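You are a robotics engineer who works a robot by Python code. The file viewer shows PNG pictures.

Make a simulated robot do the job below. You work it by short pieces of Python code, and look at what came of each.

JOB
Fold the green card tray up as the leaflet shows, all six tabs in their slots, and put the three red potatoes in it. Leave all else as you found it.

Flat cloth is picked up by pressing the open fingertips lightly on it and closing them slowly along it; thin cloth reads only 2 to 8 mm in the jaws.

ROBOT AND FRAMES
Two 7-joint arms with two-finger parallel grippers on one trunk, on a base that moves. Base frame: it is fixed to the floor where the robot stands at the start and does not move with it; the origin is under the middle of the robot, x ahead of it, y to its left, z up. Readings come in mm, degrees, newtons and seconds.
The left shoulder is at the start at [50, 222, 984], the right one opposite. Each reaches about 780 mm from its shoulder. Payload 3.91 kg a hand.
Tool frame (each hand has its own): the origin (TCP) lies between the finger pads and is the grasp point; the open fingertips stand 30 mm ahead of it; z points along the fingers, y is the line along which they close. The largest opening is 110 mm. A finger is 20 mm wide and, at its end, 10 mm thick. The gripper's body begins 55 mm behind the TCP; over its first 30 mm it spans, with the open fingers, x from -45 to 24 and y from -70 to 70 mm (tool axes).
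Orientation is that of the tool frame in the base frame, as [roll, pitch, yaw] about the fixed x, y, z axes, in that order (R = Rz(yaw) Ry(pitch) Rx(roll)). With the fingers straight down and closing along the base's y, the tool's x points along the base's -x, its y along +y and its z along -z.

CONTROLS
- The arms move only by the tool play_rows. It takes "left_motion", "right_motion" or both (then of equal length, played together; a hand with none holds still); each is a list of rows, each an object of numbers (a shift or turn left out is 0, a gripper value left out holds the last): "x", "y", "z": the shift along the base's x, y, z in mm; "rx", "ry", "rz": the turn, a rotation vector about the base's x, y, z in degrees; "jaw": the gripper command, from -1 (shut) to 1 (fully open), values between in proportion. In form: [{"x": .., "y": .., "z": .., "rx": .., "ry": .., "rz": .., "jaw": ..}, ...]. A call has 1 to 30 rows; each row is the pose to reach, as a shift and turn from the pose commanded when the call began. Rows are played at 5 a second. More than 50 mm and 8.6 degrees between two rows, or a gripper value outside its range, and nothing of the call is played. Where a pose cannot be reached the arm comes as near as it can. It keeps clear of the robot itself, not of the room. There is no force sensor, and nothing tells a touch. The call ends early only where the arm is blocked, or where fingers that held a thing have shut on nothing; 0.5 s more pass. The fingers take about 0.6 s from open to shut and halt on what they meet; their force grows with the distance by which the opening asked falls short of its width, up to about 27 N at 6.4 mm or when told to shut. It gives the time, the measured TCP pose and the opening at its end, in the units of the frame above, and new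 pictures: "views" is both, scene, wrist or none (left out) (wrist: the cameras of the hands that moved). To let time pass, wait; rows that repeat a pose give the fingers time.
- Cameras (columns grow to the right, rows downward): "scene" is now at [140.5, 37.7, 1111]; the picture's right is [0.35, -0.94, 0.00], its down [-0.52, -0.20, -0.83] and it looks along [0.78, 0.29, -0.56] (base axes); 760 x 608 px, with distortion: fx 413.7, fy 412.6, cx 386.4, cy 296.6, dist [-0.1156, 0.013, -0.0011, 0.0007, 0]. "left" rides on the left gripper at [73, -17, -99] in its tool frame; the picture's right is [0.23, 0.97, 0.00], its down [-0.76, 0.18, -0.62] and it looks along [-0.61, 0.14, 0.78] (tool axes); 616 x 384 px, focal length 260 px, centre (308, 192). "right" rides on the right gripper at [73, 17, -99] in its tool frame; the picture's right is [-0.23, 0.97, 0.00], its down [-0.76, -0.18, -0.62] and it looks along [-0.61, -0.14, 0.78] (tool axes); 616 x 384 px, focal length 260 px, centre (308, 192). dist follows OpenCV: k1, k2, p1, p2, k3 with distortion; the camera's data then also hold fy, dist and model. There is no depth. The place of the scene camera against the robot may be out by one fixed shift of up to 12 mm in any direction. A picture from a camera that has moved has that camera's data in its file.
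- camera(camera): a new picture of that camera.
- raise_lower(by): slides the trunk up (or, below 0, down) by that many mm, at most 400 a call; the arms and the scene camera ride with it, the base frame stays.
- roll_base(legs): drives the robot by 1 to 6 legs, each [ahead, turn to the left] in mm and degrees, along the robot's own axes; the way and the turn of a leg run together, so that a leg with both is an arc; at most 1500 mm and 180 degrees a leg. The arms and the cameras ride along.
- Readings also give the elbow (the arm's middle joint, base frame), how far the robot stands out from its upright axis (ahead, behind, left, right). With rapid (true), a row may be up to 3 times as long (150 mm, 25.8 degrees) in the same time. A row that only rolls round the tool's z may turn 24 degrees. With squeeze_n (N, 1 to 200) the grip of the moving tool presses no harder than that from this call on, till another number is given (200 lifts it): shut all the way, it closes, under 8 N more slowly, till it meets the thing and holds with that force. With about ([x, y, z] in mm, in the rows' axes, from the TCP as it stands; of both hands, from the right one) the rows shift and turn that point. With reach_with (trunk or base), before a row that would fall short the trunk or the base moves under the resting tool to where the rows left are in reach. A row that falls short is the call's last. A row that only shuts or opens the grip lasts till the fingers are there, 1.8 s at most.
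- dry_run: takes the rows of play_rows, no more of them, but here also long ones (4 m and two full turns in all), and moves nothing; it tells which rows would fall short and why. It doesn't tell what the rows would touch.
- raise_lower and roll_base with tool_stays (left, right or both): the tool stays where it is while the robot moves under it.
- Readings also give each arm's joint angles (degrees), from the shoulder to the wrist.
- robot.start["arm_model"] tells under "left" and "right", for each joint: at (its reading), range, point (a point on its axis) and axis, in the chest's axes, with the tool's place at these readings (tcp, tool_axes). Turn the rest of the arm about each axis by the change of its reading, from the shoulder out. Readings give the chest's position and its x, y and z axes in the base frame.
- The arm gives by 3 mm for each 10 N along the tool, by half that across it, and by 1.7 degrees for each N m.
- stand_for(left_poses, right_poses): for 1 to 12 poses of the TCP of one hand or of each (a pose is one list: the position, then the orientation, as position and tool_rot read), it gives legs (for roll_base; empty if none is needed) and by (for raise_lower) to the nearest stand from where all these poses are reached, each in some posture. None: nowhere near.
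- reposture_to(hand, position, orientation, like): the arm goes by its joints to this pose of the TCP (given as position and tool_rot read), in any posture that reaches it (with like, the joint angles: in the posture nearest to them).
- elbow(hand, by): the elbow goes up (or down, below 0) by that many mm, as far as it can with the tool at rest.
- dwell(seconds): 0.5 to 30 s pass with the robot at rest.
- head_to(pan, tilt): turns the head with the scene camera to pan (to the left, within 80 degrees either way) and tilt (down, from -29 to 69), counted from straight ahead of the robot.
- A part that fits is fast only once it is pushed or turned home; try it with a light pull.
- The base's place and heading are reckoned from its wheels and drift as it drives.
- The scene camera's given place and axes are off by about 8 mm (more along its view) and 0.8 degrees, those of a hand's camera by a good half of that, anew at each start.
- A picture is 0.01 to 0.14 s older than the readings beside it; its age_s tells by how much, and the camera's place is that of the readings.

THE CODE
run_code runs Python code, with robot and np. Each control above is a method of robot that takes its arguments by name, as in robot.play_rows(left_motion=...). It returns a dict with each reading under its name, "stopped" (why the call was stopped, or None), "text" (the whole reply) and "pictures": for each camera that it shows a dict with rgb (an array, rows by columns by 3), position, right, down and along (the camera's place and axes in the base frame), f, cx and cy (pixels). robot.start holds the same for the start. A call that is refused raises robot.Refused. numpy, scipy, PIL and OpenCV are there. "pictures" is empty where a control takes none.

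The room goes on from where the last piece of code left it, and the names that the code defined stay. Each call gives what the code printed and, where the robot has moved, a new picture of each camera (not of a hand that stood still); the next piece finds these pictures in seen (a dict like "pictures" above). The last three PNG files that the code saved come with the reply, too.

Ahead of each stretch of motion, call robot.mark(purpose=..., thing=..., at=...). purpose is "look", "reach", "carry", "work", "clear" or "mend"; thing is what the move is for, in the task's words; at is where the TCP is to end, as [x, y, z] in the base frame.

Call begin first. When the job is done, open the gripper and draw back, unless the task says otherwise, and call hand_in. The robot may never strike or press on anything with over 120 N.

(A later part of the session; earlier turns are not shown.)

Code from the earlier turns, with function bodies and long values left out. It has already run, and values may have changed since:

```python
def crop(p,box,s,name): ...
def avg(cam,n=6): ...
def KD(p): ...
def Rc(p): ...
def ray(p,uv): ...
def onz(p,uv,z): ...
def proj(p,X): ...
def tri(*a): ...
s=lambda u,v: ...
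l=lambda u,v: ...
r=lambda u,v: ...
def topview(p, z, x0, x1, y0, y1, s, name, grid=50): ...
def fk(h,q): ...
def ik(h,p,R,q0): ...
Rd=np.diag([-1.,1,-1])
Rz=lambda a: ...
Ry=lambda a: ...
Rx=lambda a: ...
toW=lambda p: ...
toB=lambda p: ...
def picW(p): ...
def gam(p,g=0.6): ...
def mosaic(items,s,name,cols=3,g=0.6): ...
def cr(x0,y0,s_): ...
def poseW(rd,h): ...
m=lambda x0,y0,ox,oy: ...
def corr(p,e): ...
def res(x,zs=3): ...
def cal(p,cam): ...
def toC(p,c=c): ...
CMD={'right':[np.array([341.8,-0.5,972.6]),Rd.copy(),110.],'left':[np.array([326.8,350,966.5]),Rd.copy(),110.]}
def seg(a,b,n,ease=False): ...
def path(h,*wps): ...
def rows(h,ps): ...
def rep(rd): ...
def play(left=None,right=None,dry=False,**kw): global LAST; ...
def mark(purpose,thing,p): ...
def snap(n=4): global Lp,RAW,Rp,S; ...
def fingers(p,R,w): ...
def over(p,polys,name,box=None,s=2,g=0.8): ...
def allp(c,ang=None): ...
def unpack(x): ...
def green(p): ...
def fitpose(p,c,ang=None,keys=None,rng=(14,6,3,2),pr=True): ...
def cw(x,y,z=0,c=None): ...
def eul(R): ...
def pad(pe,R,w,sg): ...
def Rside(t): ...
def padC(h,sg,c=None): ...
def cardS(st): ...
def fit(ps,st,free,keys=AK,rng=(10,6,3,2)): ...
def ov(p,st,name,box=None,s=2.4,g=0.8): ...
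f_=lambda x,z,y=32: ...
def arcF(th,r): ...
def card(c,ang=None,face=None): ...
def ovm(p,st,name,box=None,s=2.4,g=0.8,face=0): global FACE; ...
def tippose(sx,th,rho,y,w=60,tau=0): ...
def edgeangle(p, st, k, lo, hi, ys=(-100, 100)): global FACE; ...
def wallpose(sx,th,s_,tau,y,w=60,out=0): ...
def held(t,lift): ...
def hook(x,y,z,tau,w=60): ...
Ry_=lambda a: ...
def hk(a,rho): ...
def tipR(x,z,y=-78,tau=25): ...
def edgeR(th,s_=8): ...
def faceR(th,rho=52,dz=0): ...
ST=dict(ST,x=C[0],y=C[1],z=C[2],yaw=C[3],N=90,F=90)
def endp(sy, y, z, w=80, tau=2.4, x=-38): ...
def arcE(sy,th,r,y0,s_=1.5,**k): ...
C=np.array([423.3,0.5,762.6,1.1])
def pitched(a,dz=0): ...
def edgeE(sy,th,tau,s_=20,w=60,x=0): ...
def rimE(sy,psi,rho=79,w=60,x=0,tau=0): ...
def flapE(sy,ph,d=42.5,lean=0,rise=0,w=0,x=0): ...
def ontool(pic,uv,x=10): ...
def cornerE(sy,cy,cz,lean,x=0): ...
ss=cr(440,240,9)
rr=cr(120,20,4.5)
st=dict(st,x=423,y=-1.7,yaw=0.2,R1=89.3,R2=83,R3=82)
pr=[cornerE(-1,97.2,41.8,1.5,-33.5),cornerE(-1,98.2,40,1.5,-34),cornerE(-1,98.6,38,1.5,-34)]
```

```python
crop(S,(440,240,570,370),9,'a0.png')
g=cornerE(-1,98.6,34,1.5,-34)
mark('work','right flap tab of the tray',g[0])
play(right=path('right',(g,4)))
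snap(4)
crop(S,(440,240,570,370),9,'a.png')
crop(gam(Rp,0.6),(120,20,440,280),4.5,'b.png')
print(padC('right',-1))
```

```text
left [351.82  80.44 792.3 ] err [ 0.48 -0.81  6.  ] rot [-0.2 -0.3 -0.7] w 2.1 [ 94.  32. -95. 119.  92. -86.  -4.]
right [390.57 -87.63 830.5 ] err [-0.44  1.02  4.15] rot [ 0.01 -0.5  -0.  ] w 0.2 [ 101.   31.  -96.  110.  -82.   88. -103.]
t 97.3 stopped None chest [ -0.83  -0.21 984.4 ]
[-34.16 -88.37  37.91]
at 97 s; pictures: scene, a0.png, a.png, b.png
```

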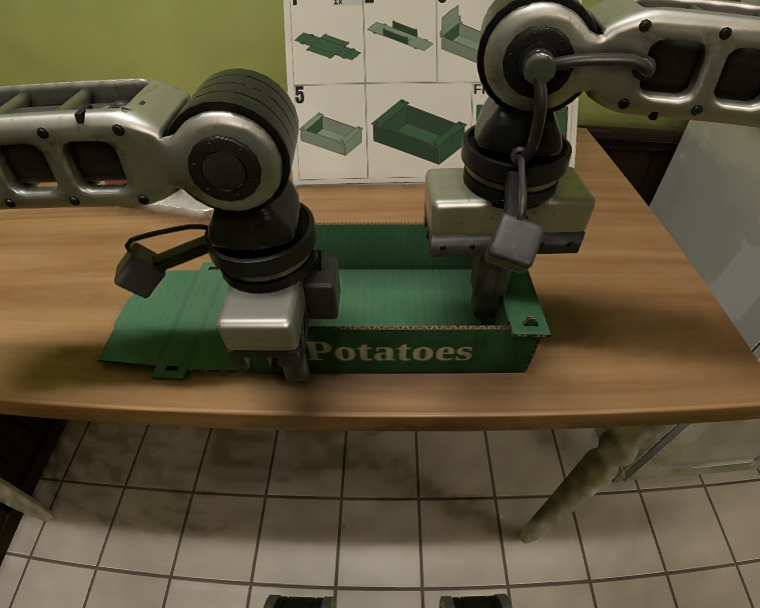

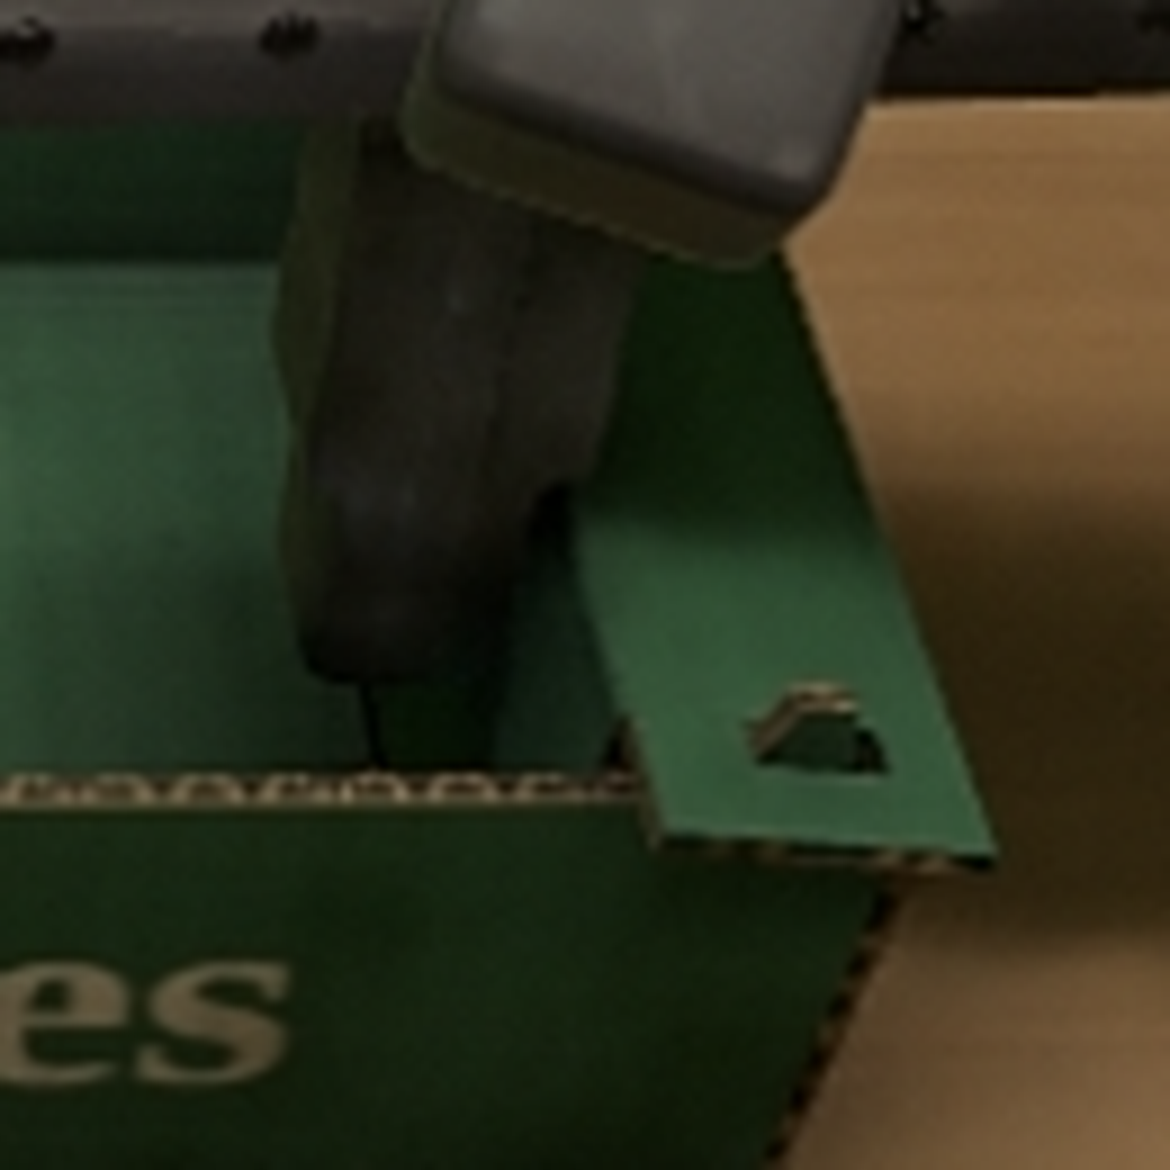

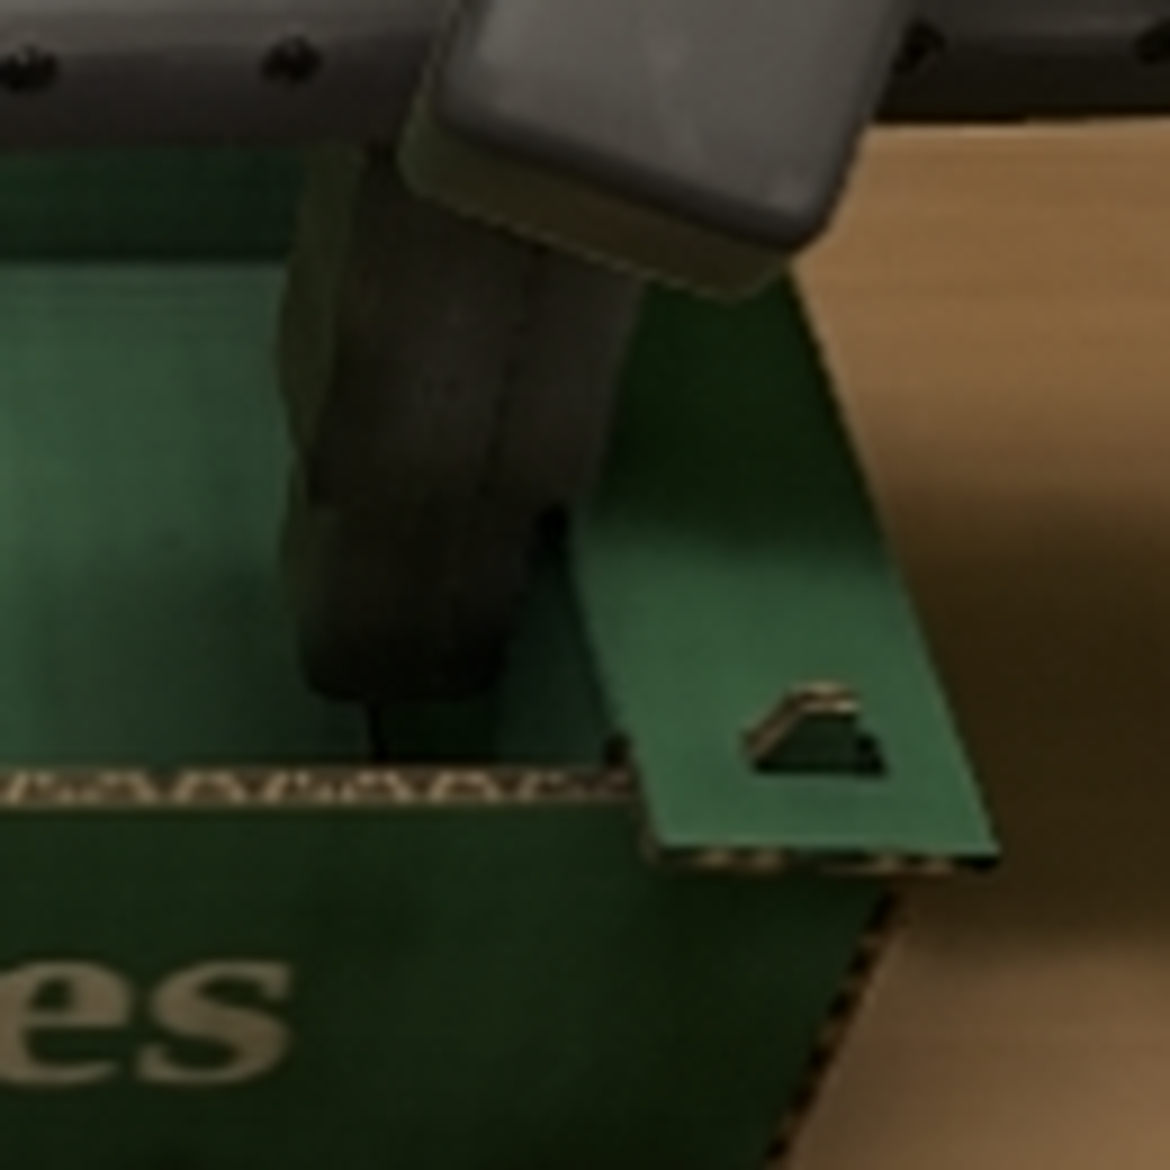

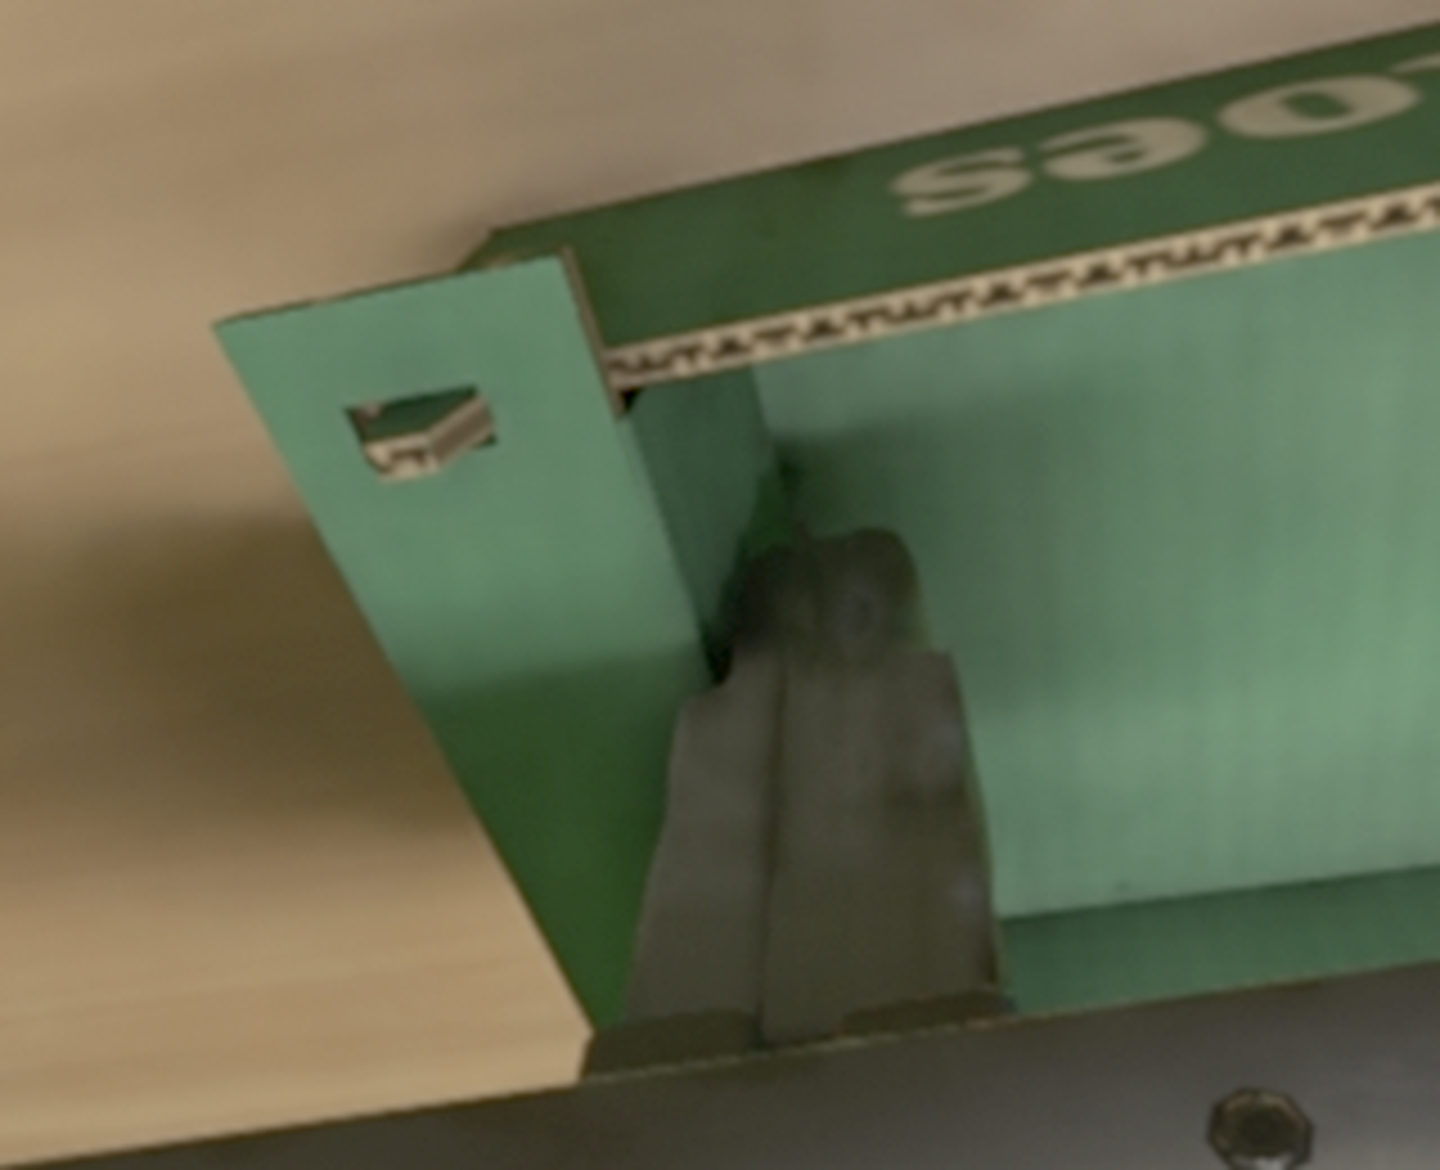

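```python
g=cornerE(-1,98.3,30,1.5,-34)
mark('work','right flap tab of the tray',g[0])
play(right=path('right',(g,3)))
snap(4)
crop(S,(440,240,570,370),9,'a.png')
crop(gam(Rp,0.6),(120,20,440,280),4.5,'b.png')
print(padC('right',-1))
```

```text
left [351.82  80.44 792.3 ] err [ 0.48 -0.81  6.  ] rot [-0.2 -0.3 -0.7] w 2.1 [ 94.  32. -95. 119.  92. -86.  -4.]
right [391.36 -86.44 827.3 ] err [0.36 1.91 4.95] rot [ 0.01 -0.6  -0.  ] w 0.2 [ 101.   31.  -96.  110.  -82.   88. -103.]
t 98.2 stopped None chest [ -1.19  -0.28 984.4 ]
[-33.29 -87.2   34.71]
at 98 s; pictures: scene, a.png, b.png
```

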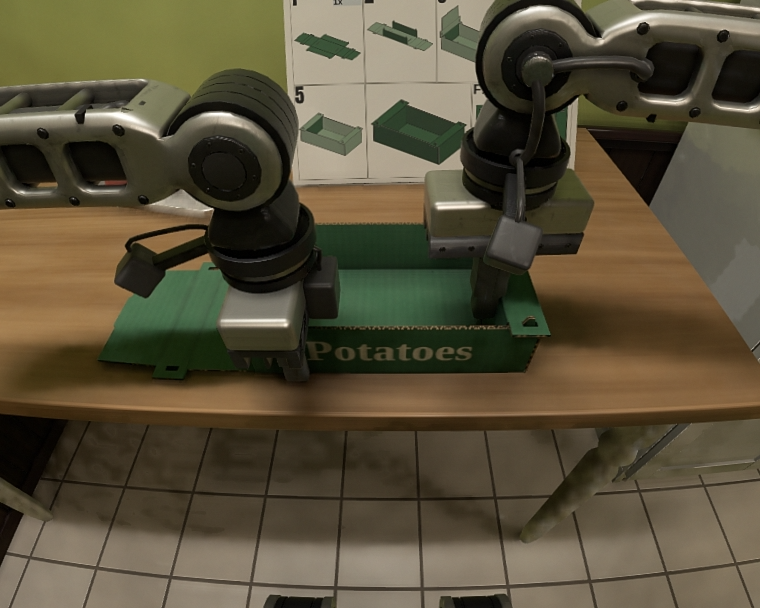

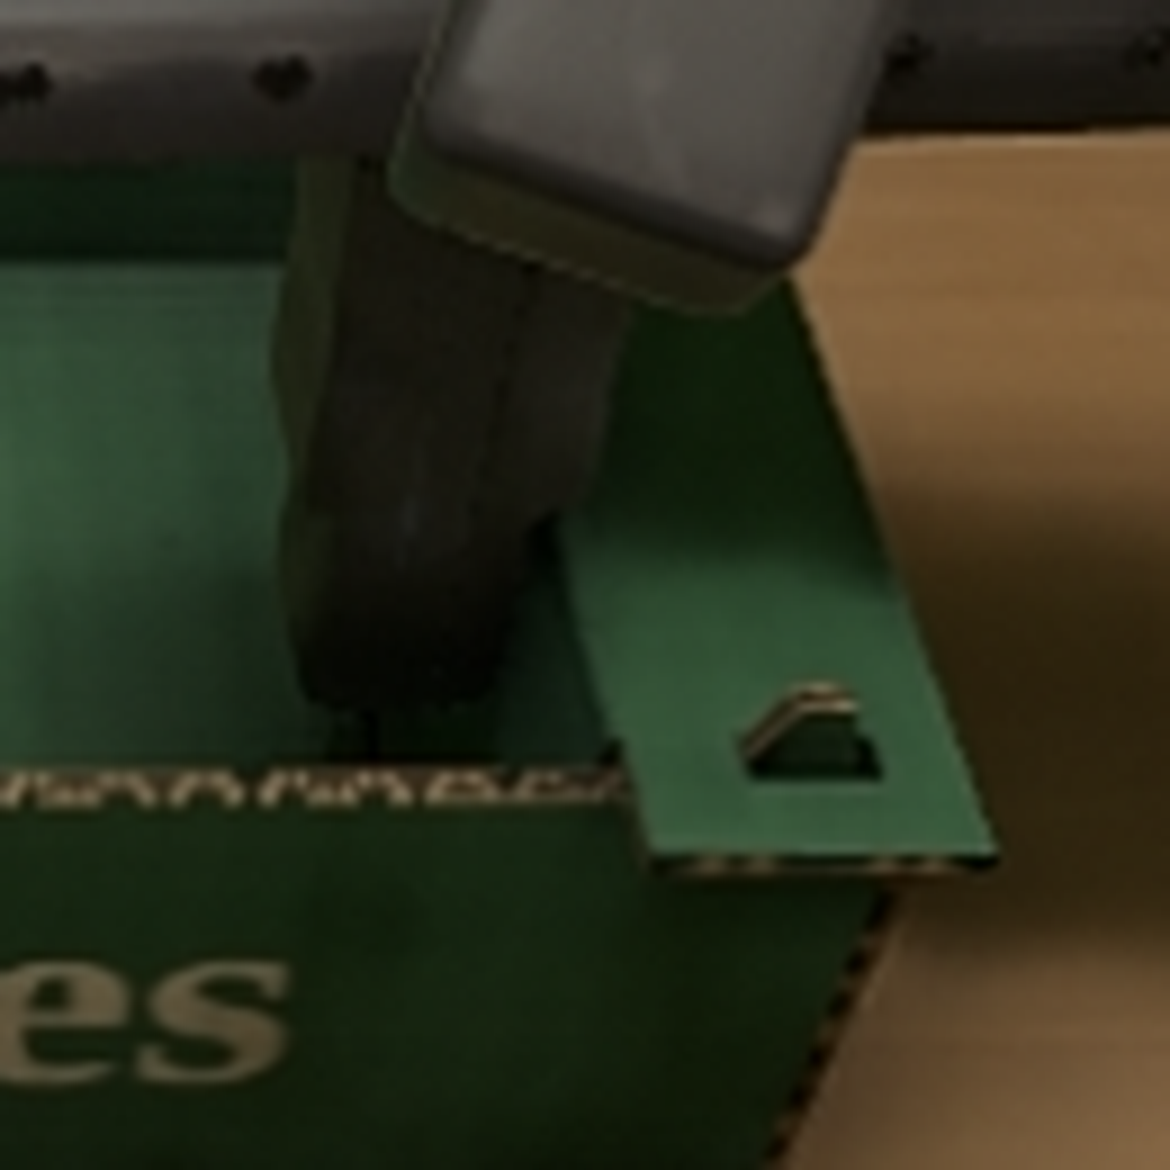

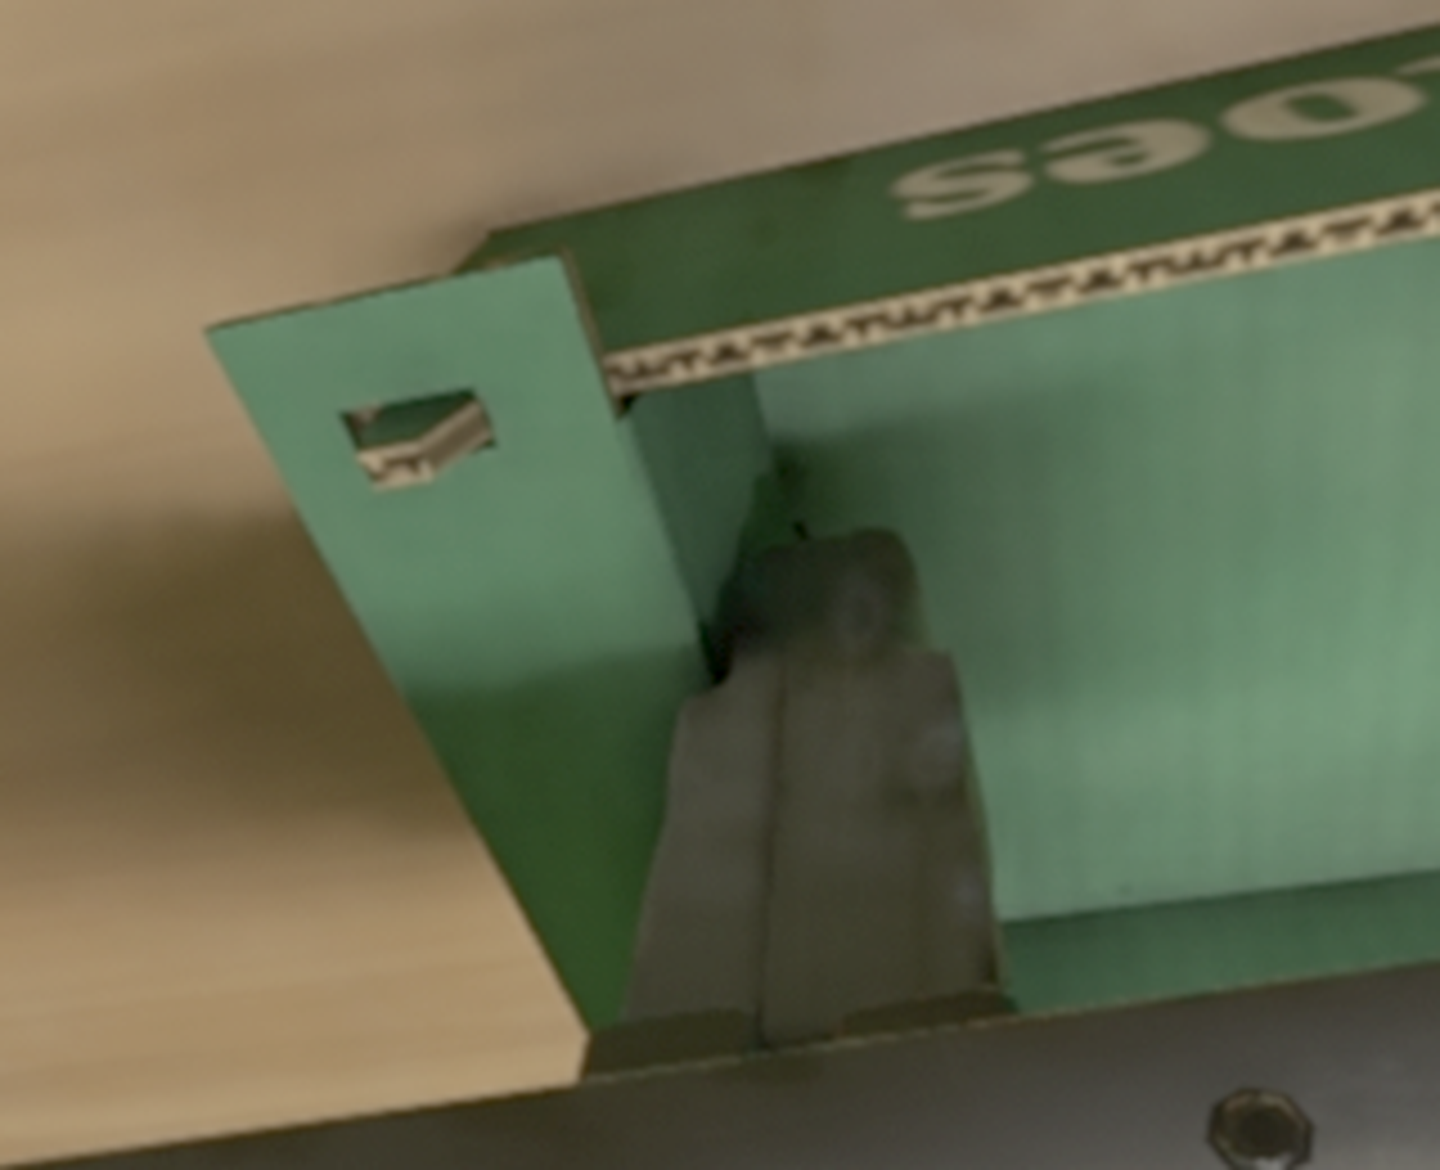

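```python
g=cornerE(-1,98.0,27,1.5,-34)
mark('work','right flap tab of the tray',g[0])
play(right=path('right',(g,2)))
snap(4)
crop(S,(440,240,570,370),9,'a0.png')
print(padC('right',-1))
g1=cornerE(-1,96.5,36,1.5,-34); g2=cornerE(-1,92,42,1.5,-34)
mark('clear','right flap of the tray',g2[0])
play(right=path('right',(g1,2),(g2,2)))
snap(4)
crop(S,(440,240,570,370),9,'a.png')
crop(gam(Rp,0.6),(120,20,440,280),4.5,'b.png')
print(padC('right',-1))
```

```text
left [351.82  80.44 792.3 ] err [ 0.48 -0.81  6.  ] rot [-0.2 -0.3 -0.7] w 2.1 [ 94.  32. -95. 119.  92. -86.  -4.]
right [391.36 -86.44 827.  ] err [0.37 1.61 7.65] rot [-0.18 -0.8  -0.  ] w 0.2 [ 101.   31.  -96.  110.  -82.   88. -103.]
t 98.7 stopped None chest [ -1.19  -0.28 984.4 ]
[-33.18 -87.3   34.42]
left [351.82  80.44 792.3 ] err [ 0.48 -0.81  6.  ] rot [-0.1 -0.3 -0.6] w 2.1 [ 94.  33. -95. 119.  92. -86.  -3.]
right [391.33 -81.37 834.6 ] err [0.45 0.68 0.25] rot [-0.1 -0.2 -0. ] w 0.2 [ 102.   30.  -96.  109.  -81.   89. -103.]
t 99.8 stopped None chest [ -0.63  -0.5  984.3 ]
[-33.44 -82.18  42.01]
at 100 s; pictures: scene, right, a0.png, a.png, b.png
```

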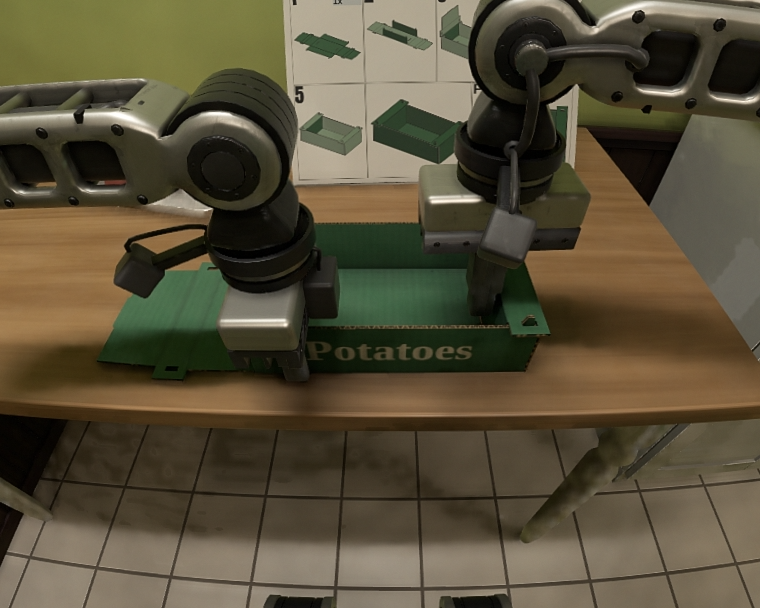

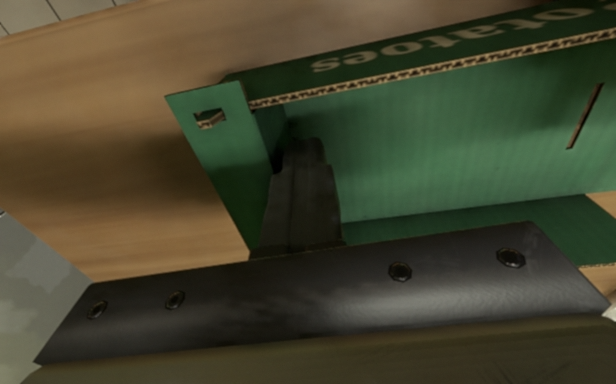

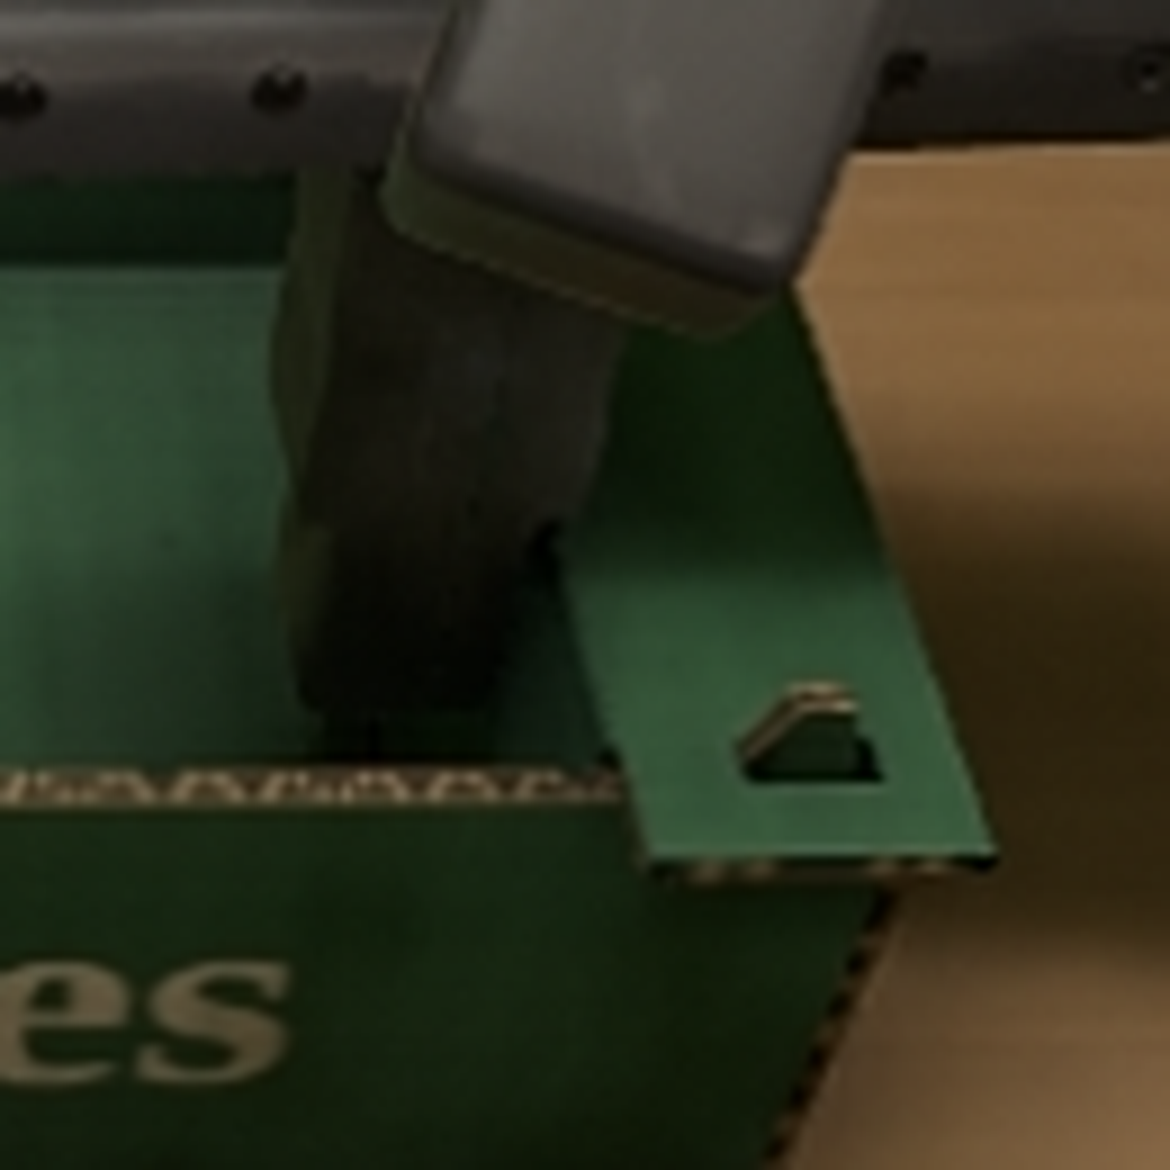

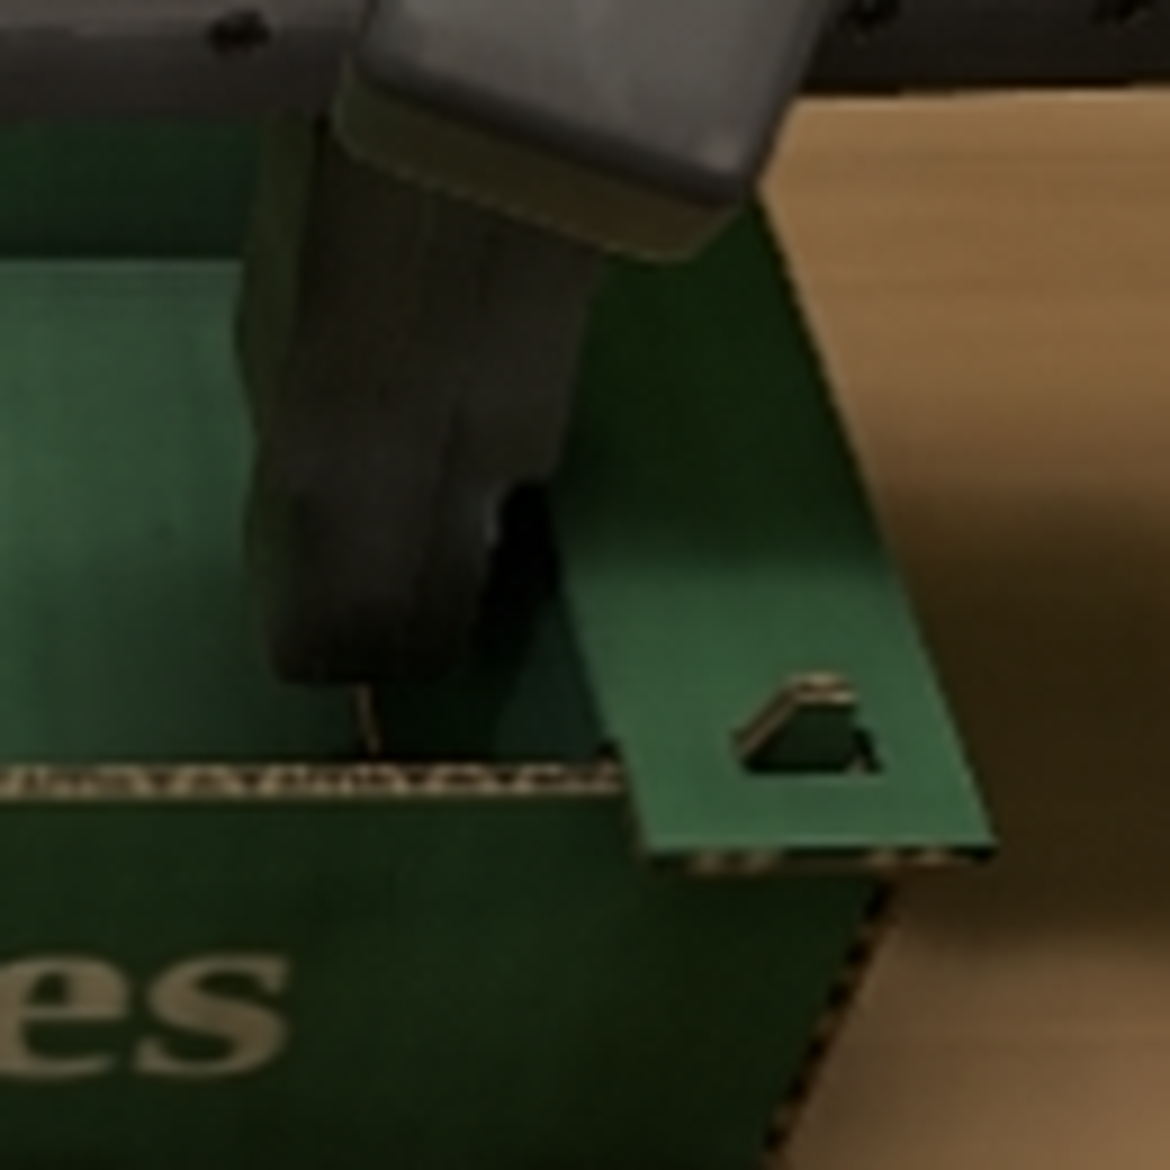

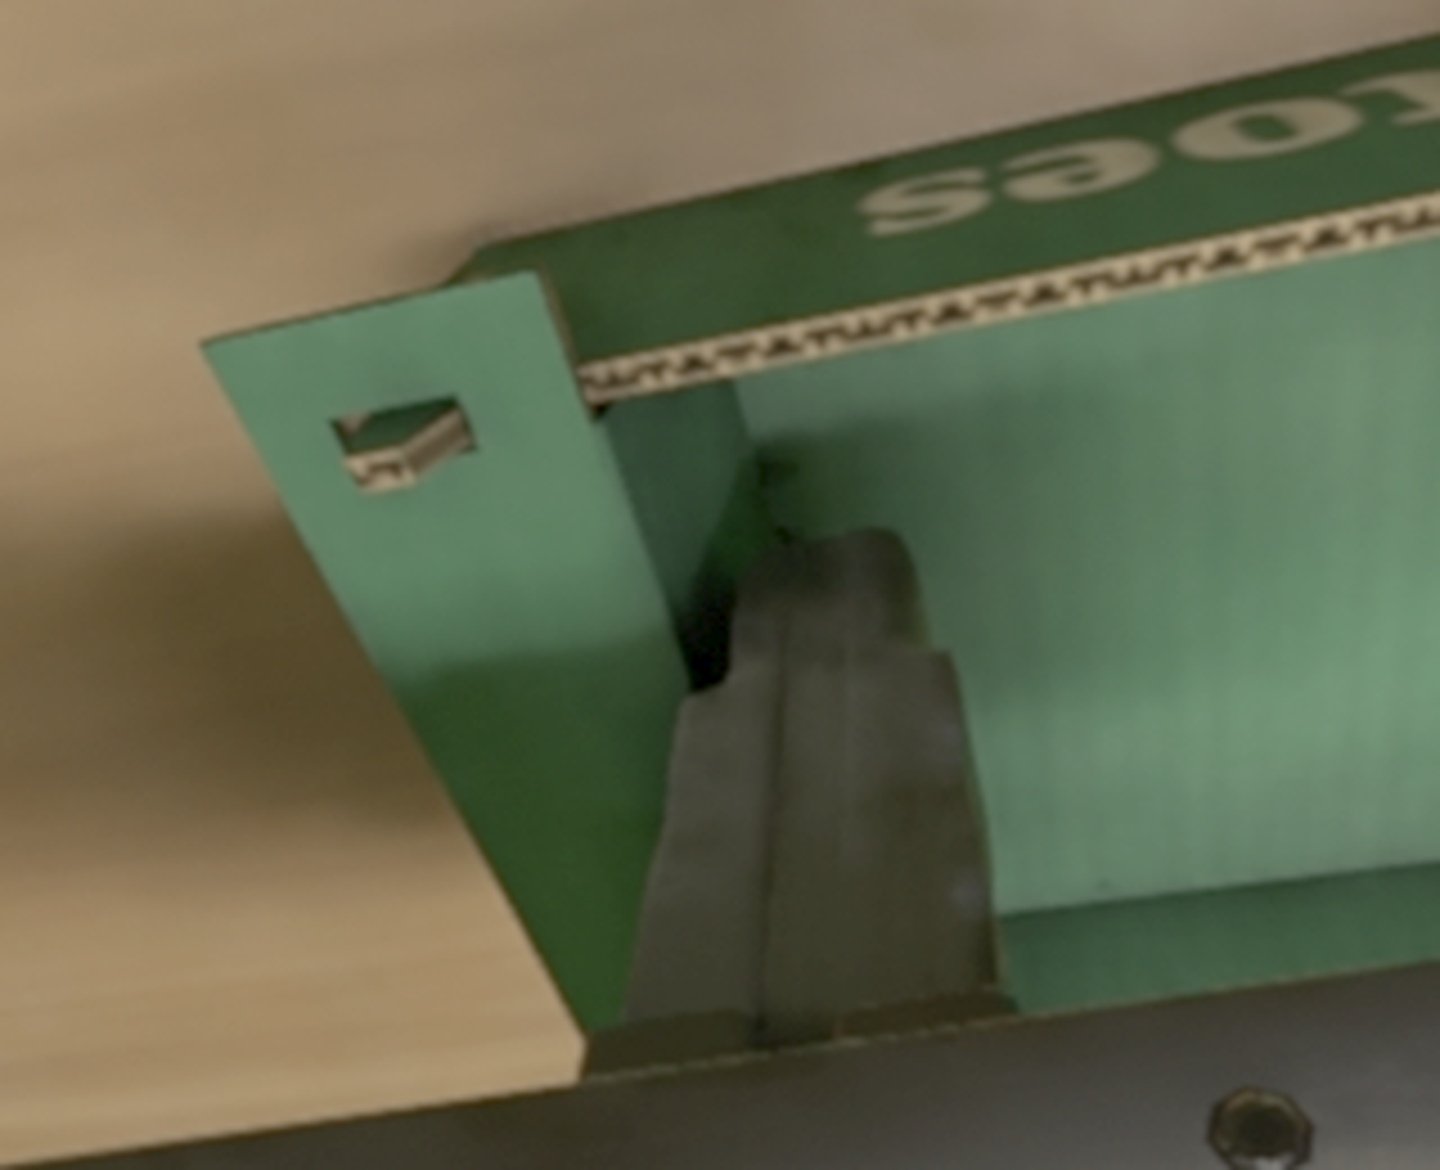

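```python
Cold=C.copy()
l0=pitched(0,1); l0[2]=24
l1=pitched(0,88); l1[2]=26
r1=cornerE(-1,88,78,0.5,-22)
C=np.array([422.6,-1.5,762.6,0.1])
def holdR(z,w,a=0,y=-109): return [cw(*(np.array([0,-125.5,-2.5])+Rx(a)@np.array([0,y+125.5,z+30+2.5]))),Rz(C[3])@Rx(a)@Rd,w]
l2=endp(1,300,45,60,45,0); l3=endp(1,302,10,60,45,0)
lm=seg(l1,l2,2)[0]; lm[0]=lm[0]+[0,0,10]
Lr=path('left',(l0,2),(l1,4),(lm,7),(l2,7),(l3,3))
Rr=path('right',(CMD['right'],2),(r1,4),(holdR(84,56),6),(holdR(70,56),3),(holdR(8,56),8))
play(left=Lr,right=Rr,dry=True)
for p in Lr: print(toC(p[0]+p[1]@[0,p[2]/2,30],C).round(),toC(p[0]+p[1]@[0,-p[2]/2,30],C).round())
```

```text
every row is in reach
[-65.  83.  -3.] [-77.  83.  -3.]
[-59.  83.   1.] [-83.  83.   1.]
[-59.  83.  23.] [-83.  83.  23.]
[-59.  83.  45.] [-84.  83.  45.]
[-58.  83.  66.] [-84.  83.  66.]
[-58.  83.  88.] [-84.  83.  88.]
[-53.  99.  87.] [-81.  95.  88.]
[-48. 114.  85.] [-78. 108.  88.]
[-43. 130.  84.] [-75. 120.  89.]
[-39. 146.  82.] [-71. 132.  90.]
[-34. 162.  81.] [-66. 143.  91.]
[-30. 178.  79.] [-61. 155.  92.]
[-26. 193.  77.] [-55. 167.  94.]
[-21. 209.  73.] [-49. 179.  92.]
[-18. 225.  68.] [-42. 191.  91.]
[-14. 240.  63.] [-35. 203.  91.]
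[-10. 255.  59.] [-27. 216.  90.]
[ -7. 270.  54.] [-18. 229.  89.]
[ -3. 285.  50.] [ -9. 243.  88.]
[ -0. 300.  45.] [  0. 258.  87.]
[  0. 301.  33.] [  0. 258.  76.]
[ -0. 301.  22.] [ -0. 259.  64.]
[ -0. 302.  10.] [  0. 260.  52.]
at 100 s; pictures: scene
```

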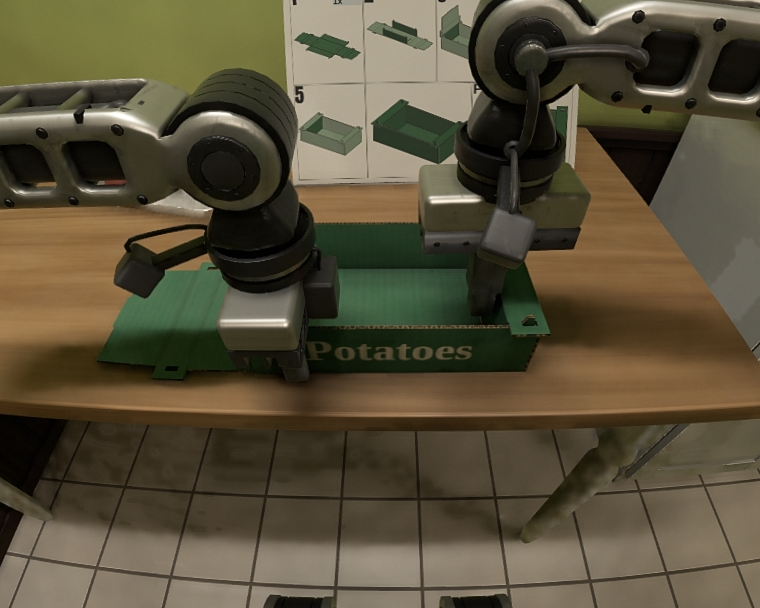

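```python
mark('reach','left end of the tray',l3[0])
play(left=Lr,right=Rr)
snap(4)
st=dict(ST); st.update(x=C[0],y=C[1],yaw=C[3],R1=90,R2=90,R3=90)
ovm(S,st,'a.png',(80,190,580,400),3,face=1)
ovm(Rp,st,'b.png',face=1)
ovm(Lp,st,'c.png',face=1)
```

```text
left [422.33 301.18 812.6 ] err [ 0.26  0.68 -2.43] rot [-0.  0. -0.] w 60.2 [ 84.  76. -89.  94. 133. -74.   9.]
right [ 422.31 -111.49  799.8 ] err [-0.48 -0.99 -0.8 ] rot [-0.1 -0.1  0.3] w 56.0 [  97.   34.  -98.  105.  -85.   85. -110.]
t 105.5 stopped None chest [  1.09   0.32 983.4 ]
at 106 s; pictures: scene, right, left, a.png, b.png, c.png
```

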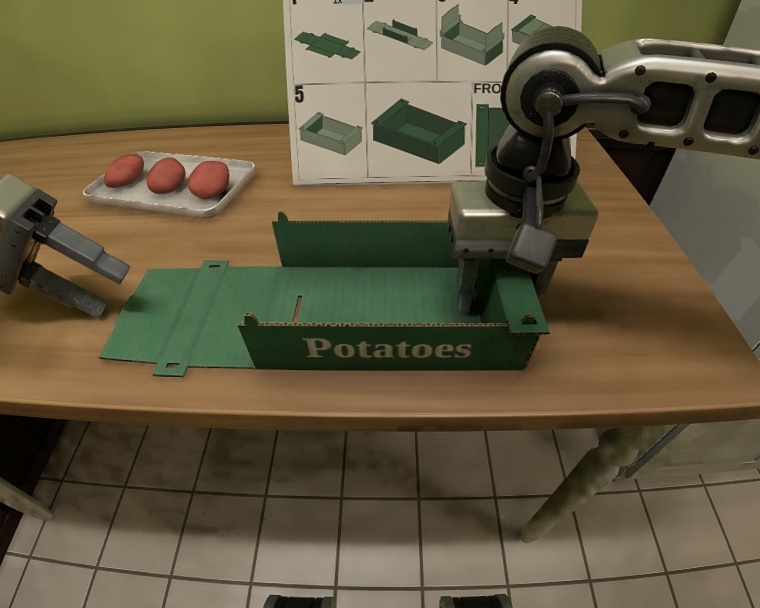

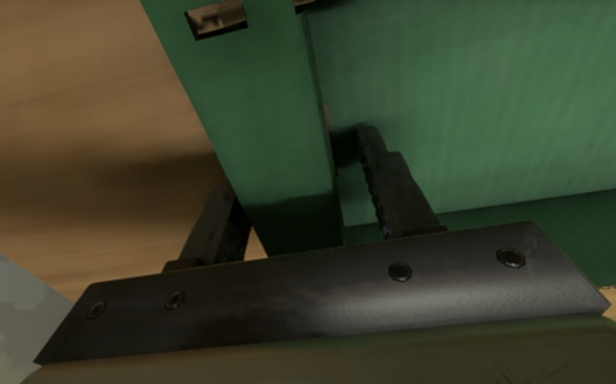

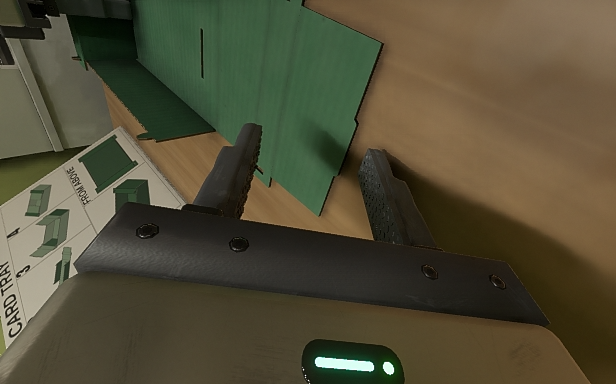

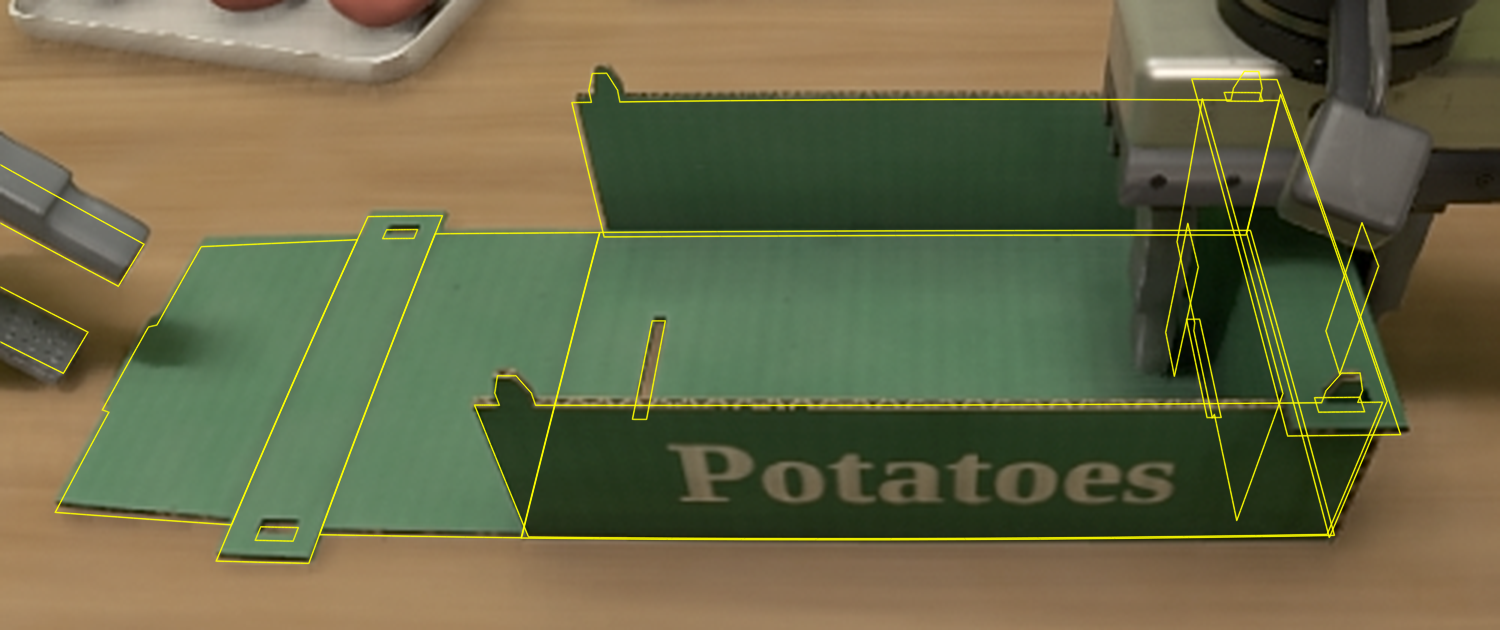

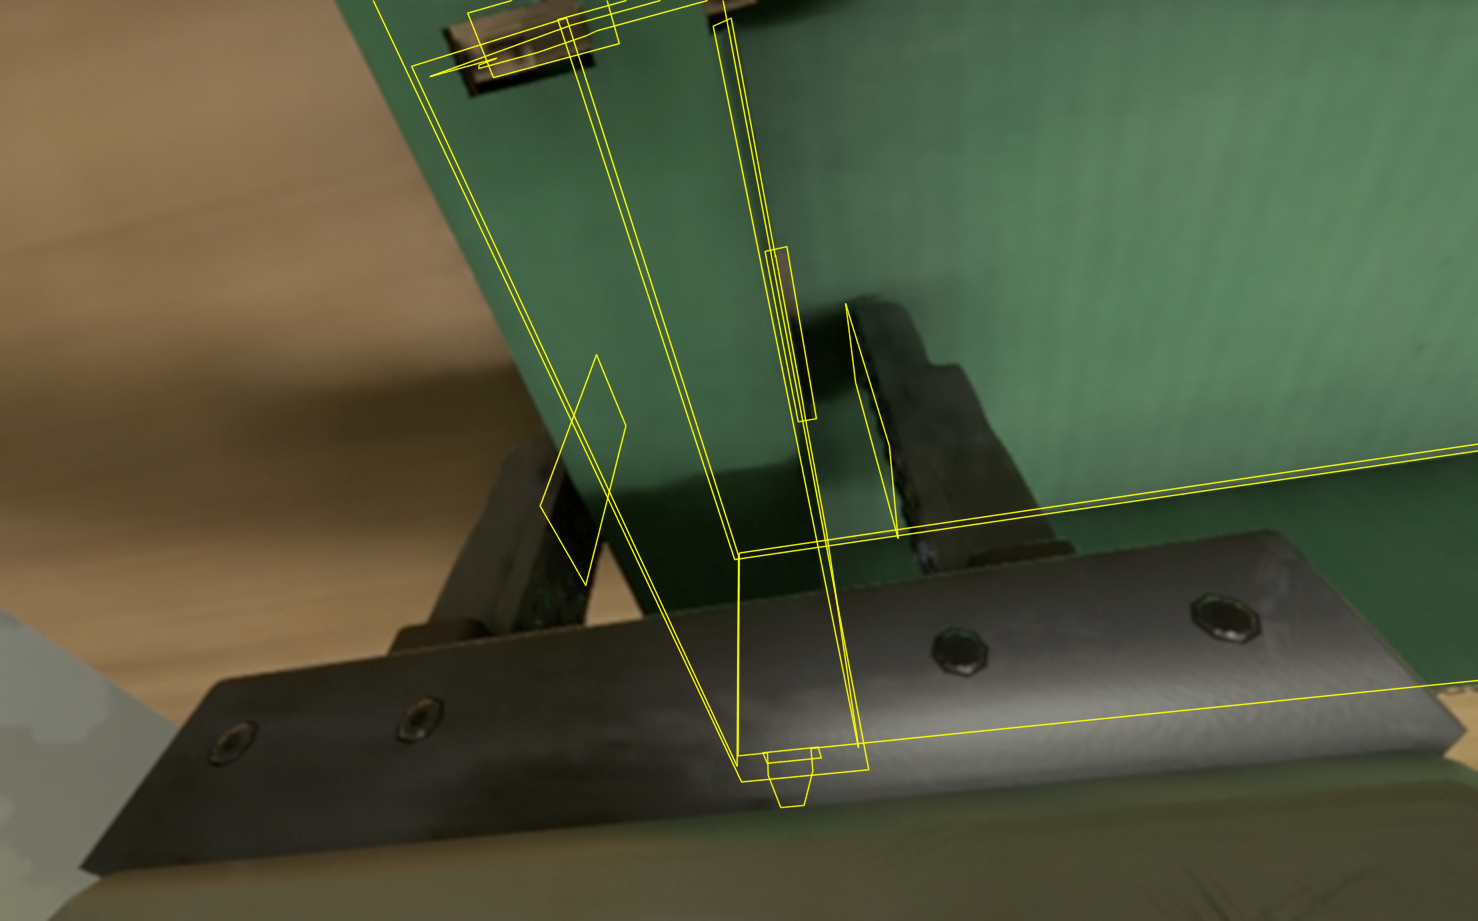

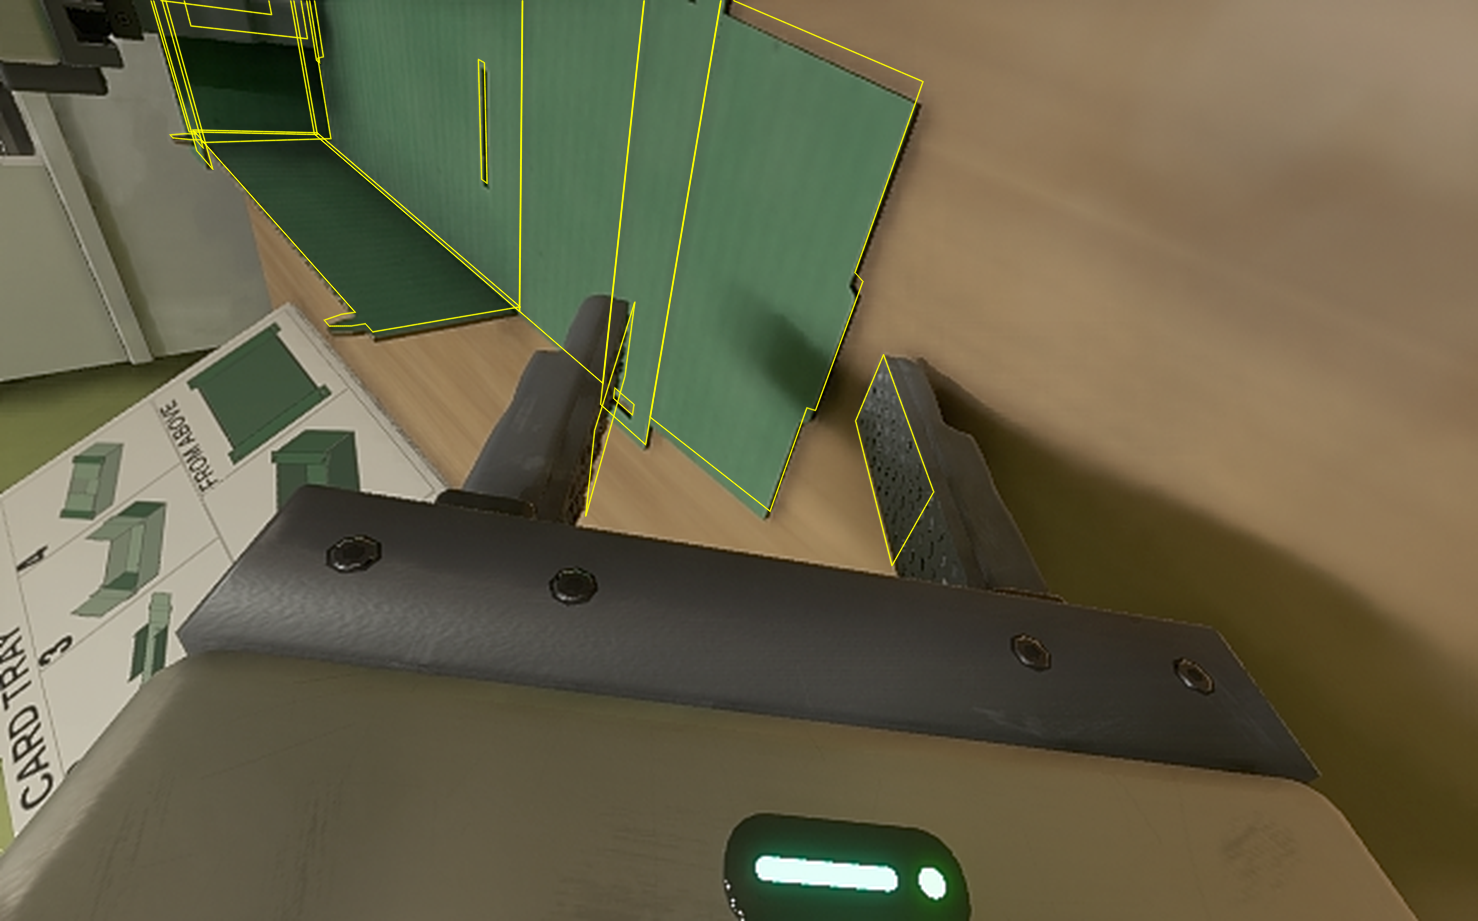

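```python
snap(8)
SPOT=S
crop(gam(Rp,0.5),(290,70,380,190),11,'a.png')
crop(gam(Lp,0.5),(40,0,180,100),9,'b.png')
crop(gam(S,0.5),(440,260,530,340),12,'c.png')
print(Rp['position'])
```

```text
[352.3  -93.16 893.83]
at 106 s; pictures: a.png, b.png, c.png
```

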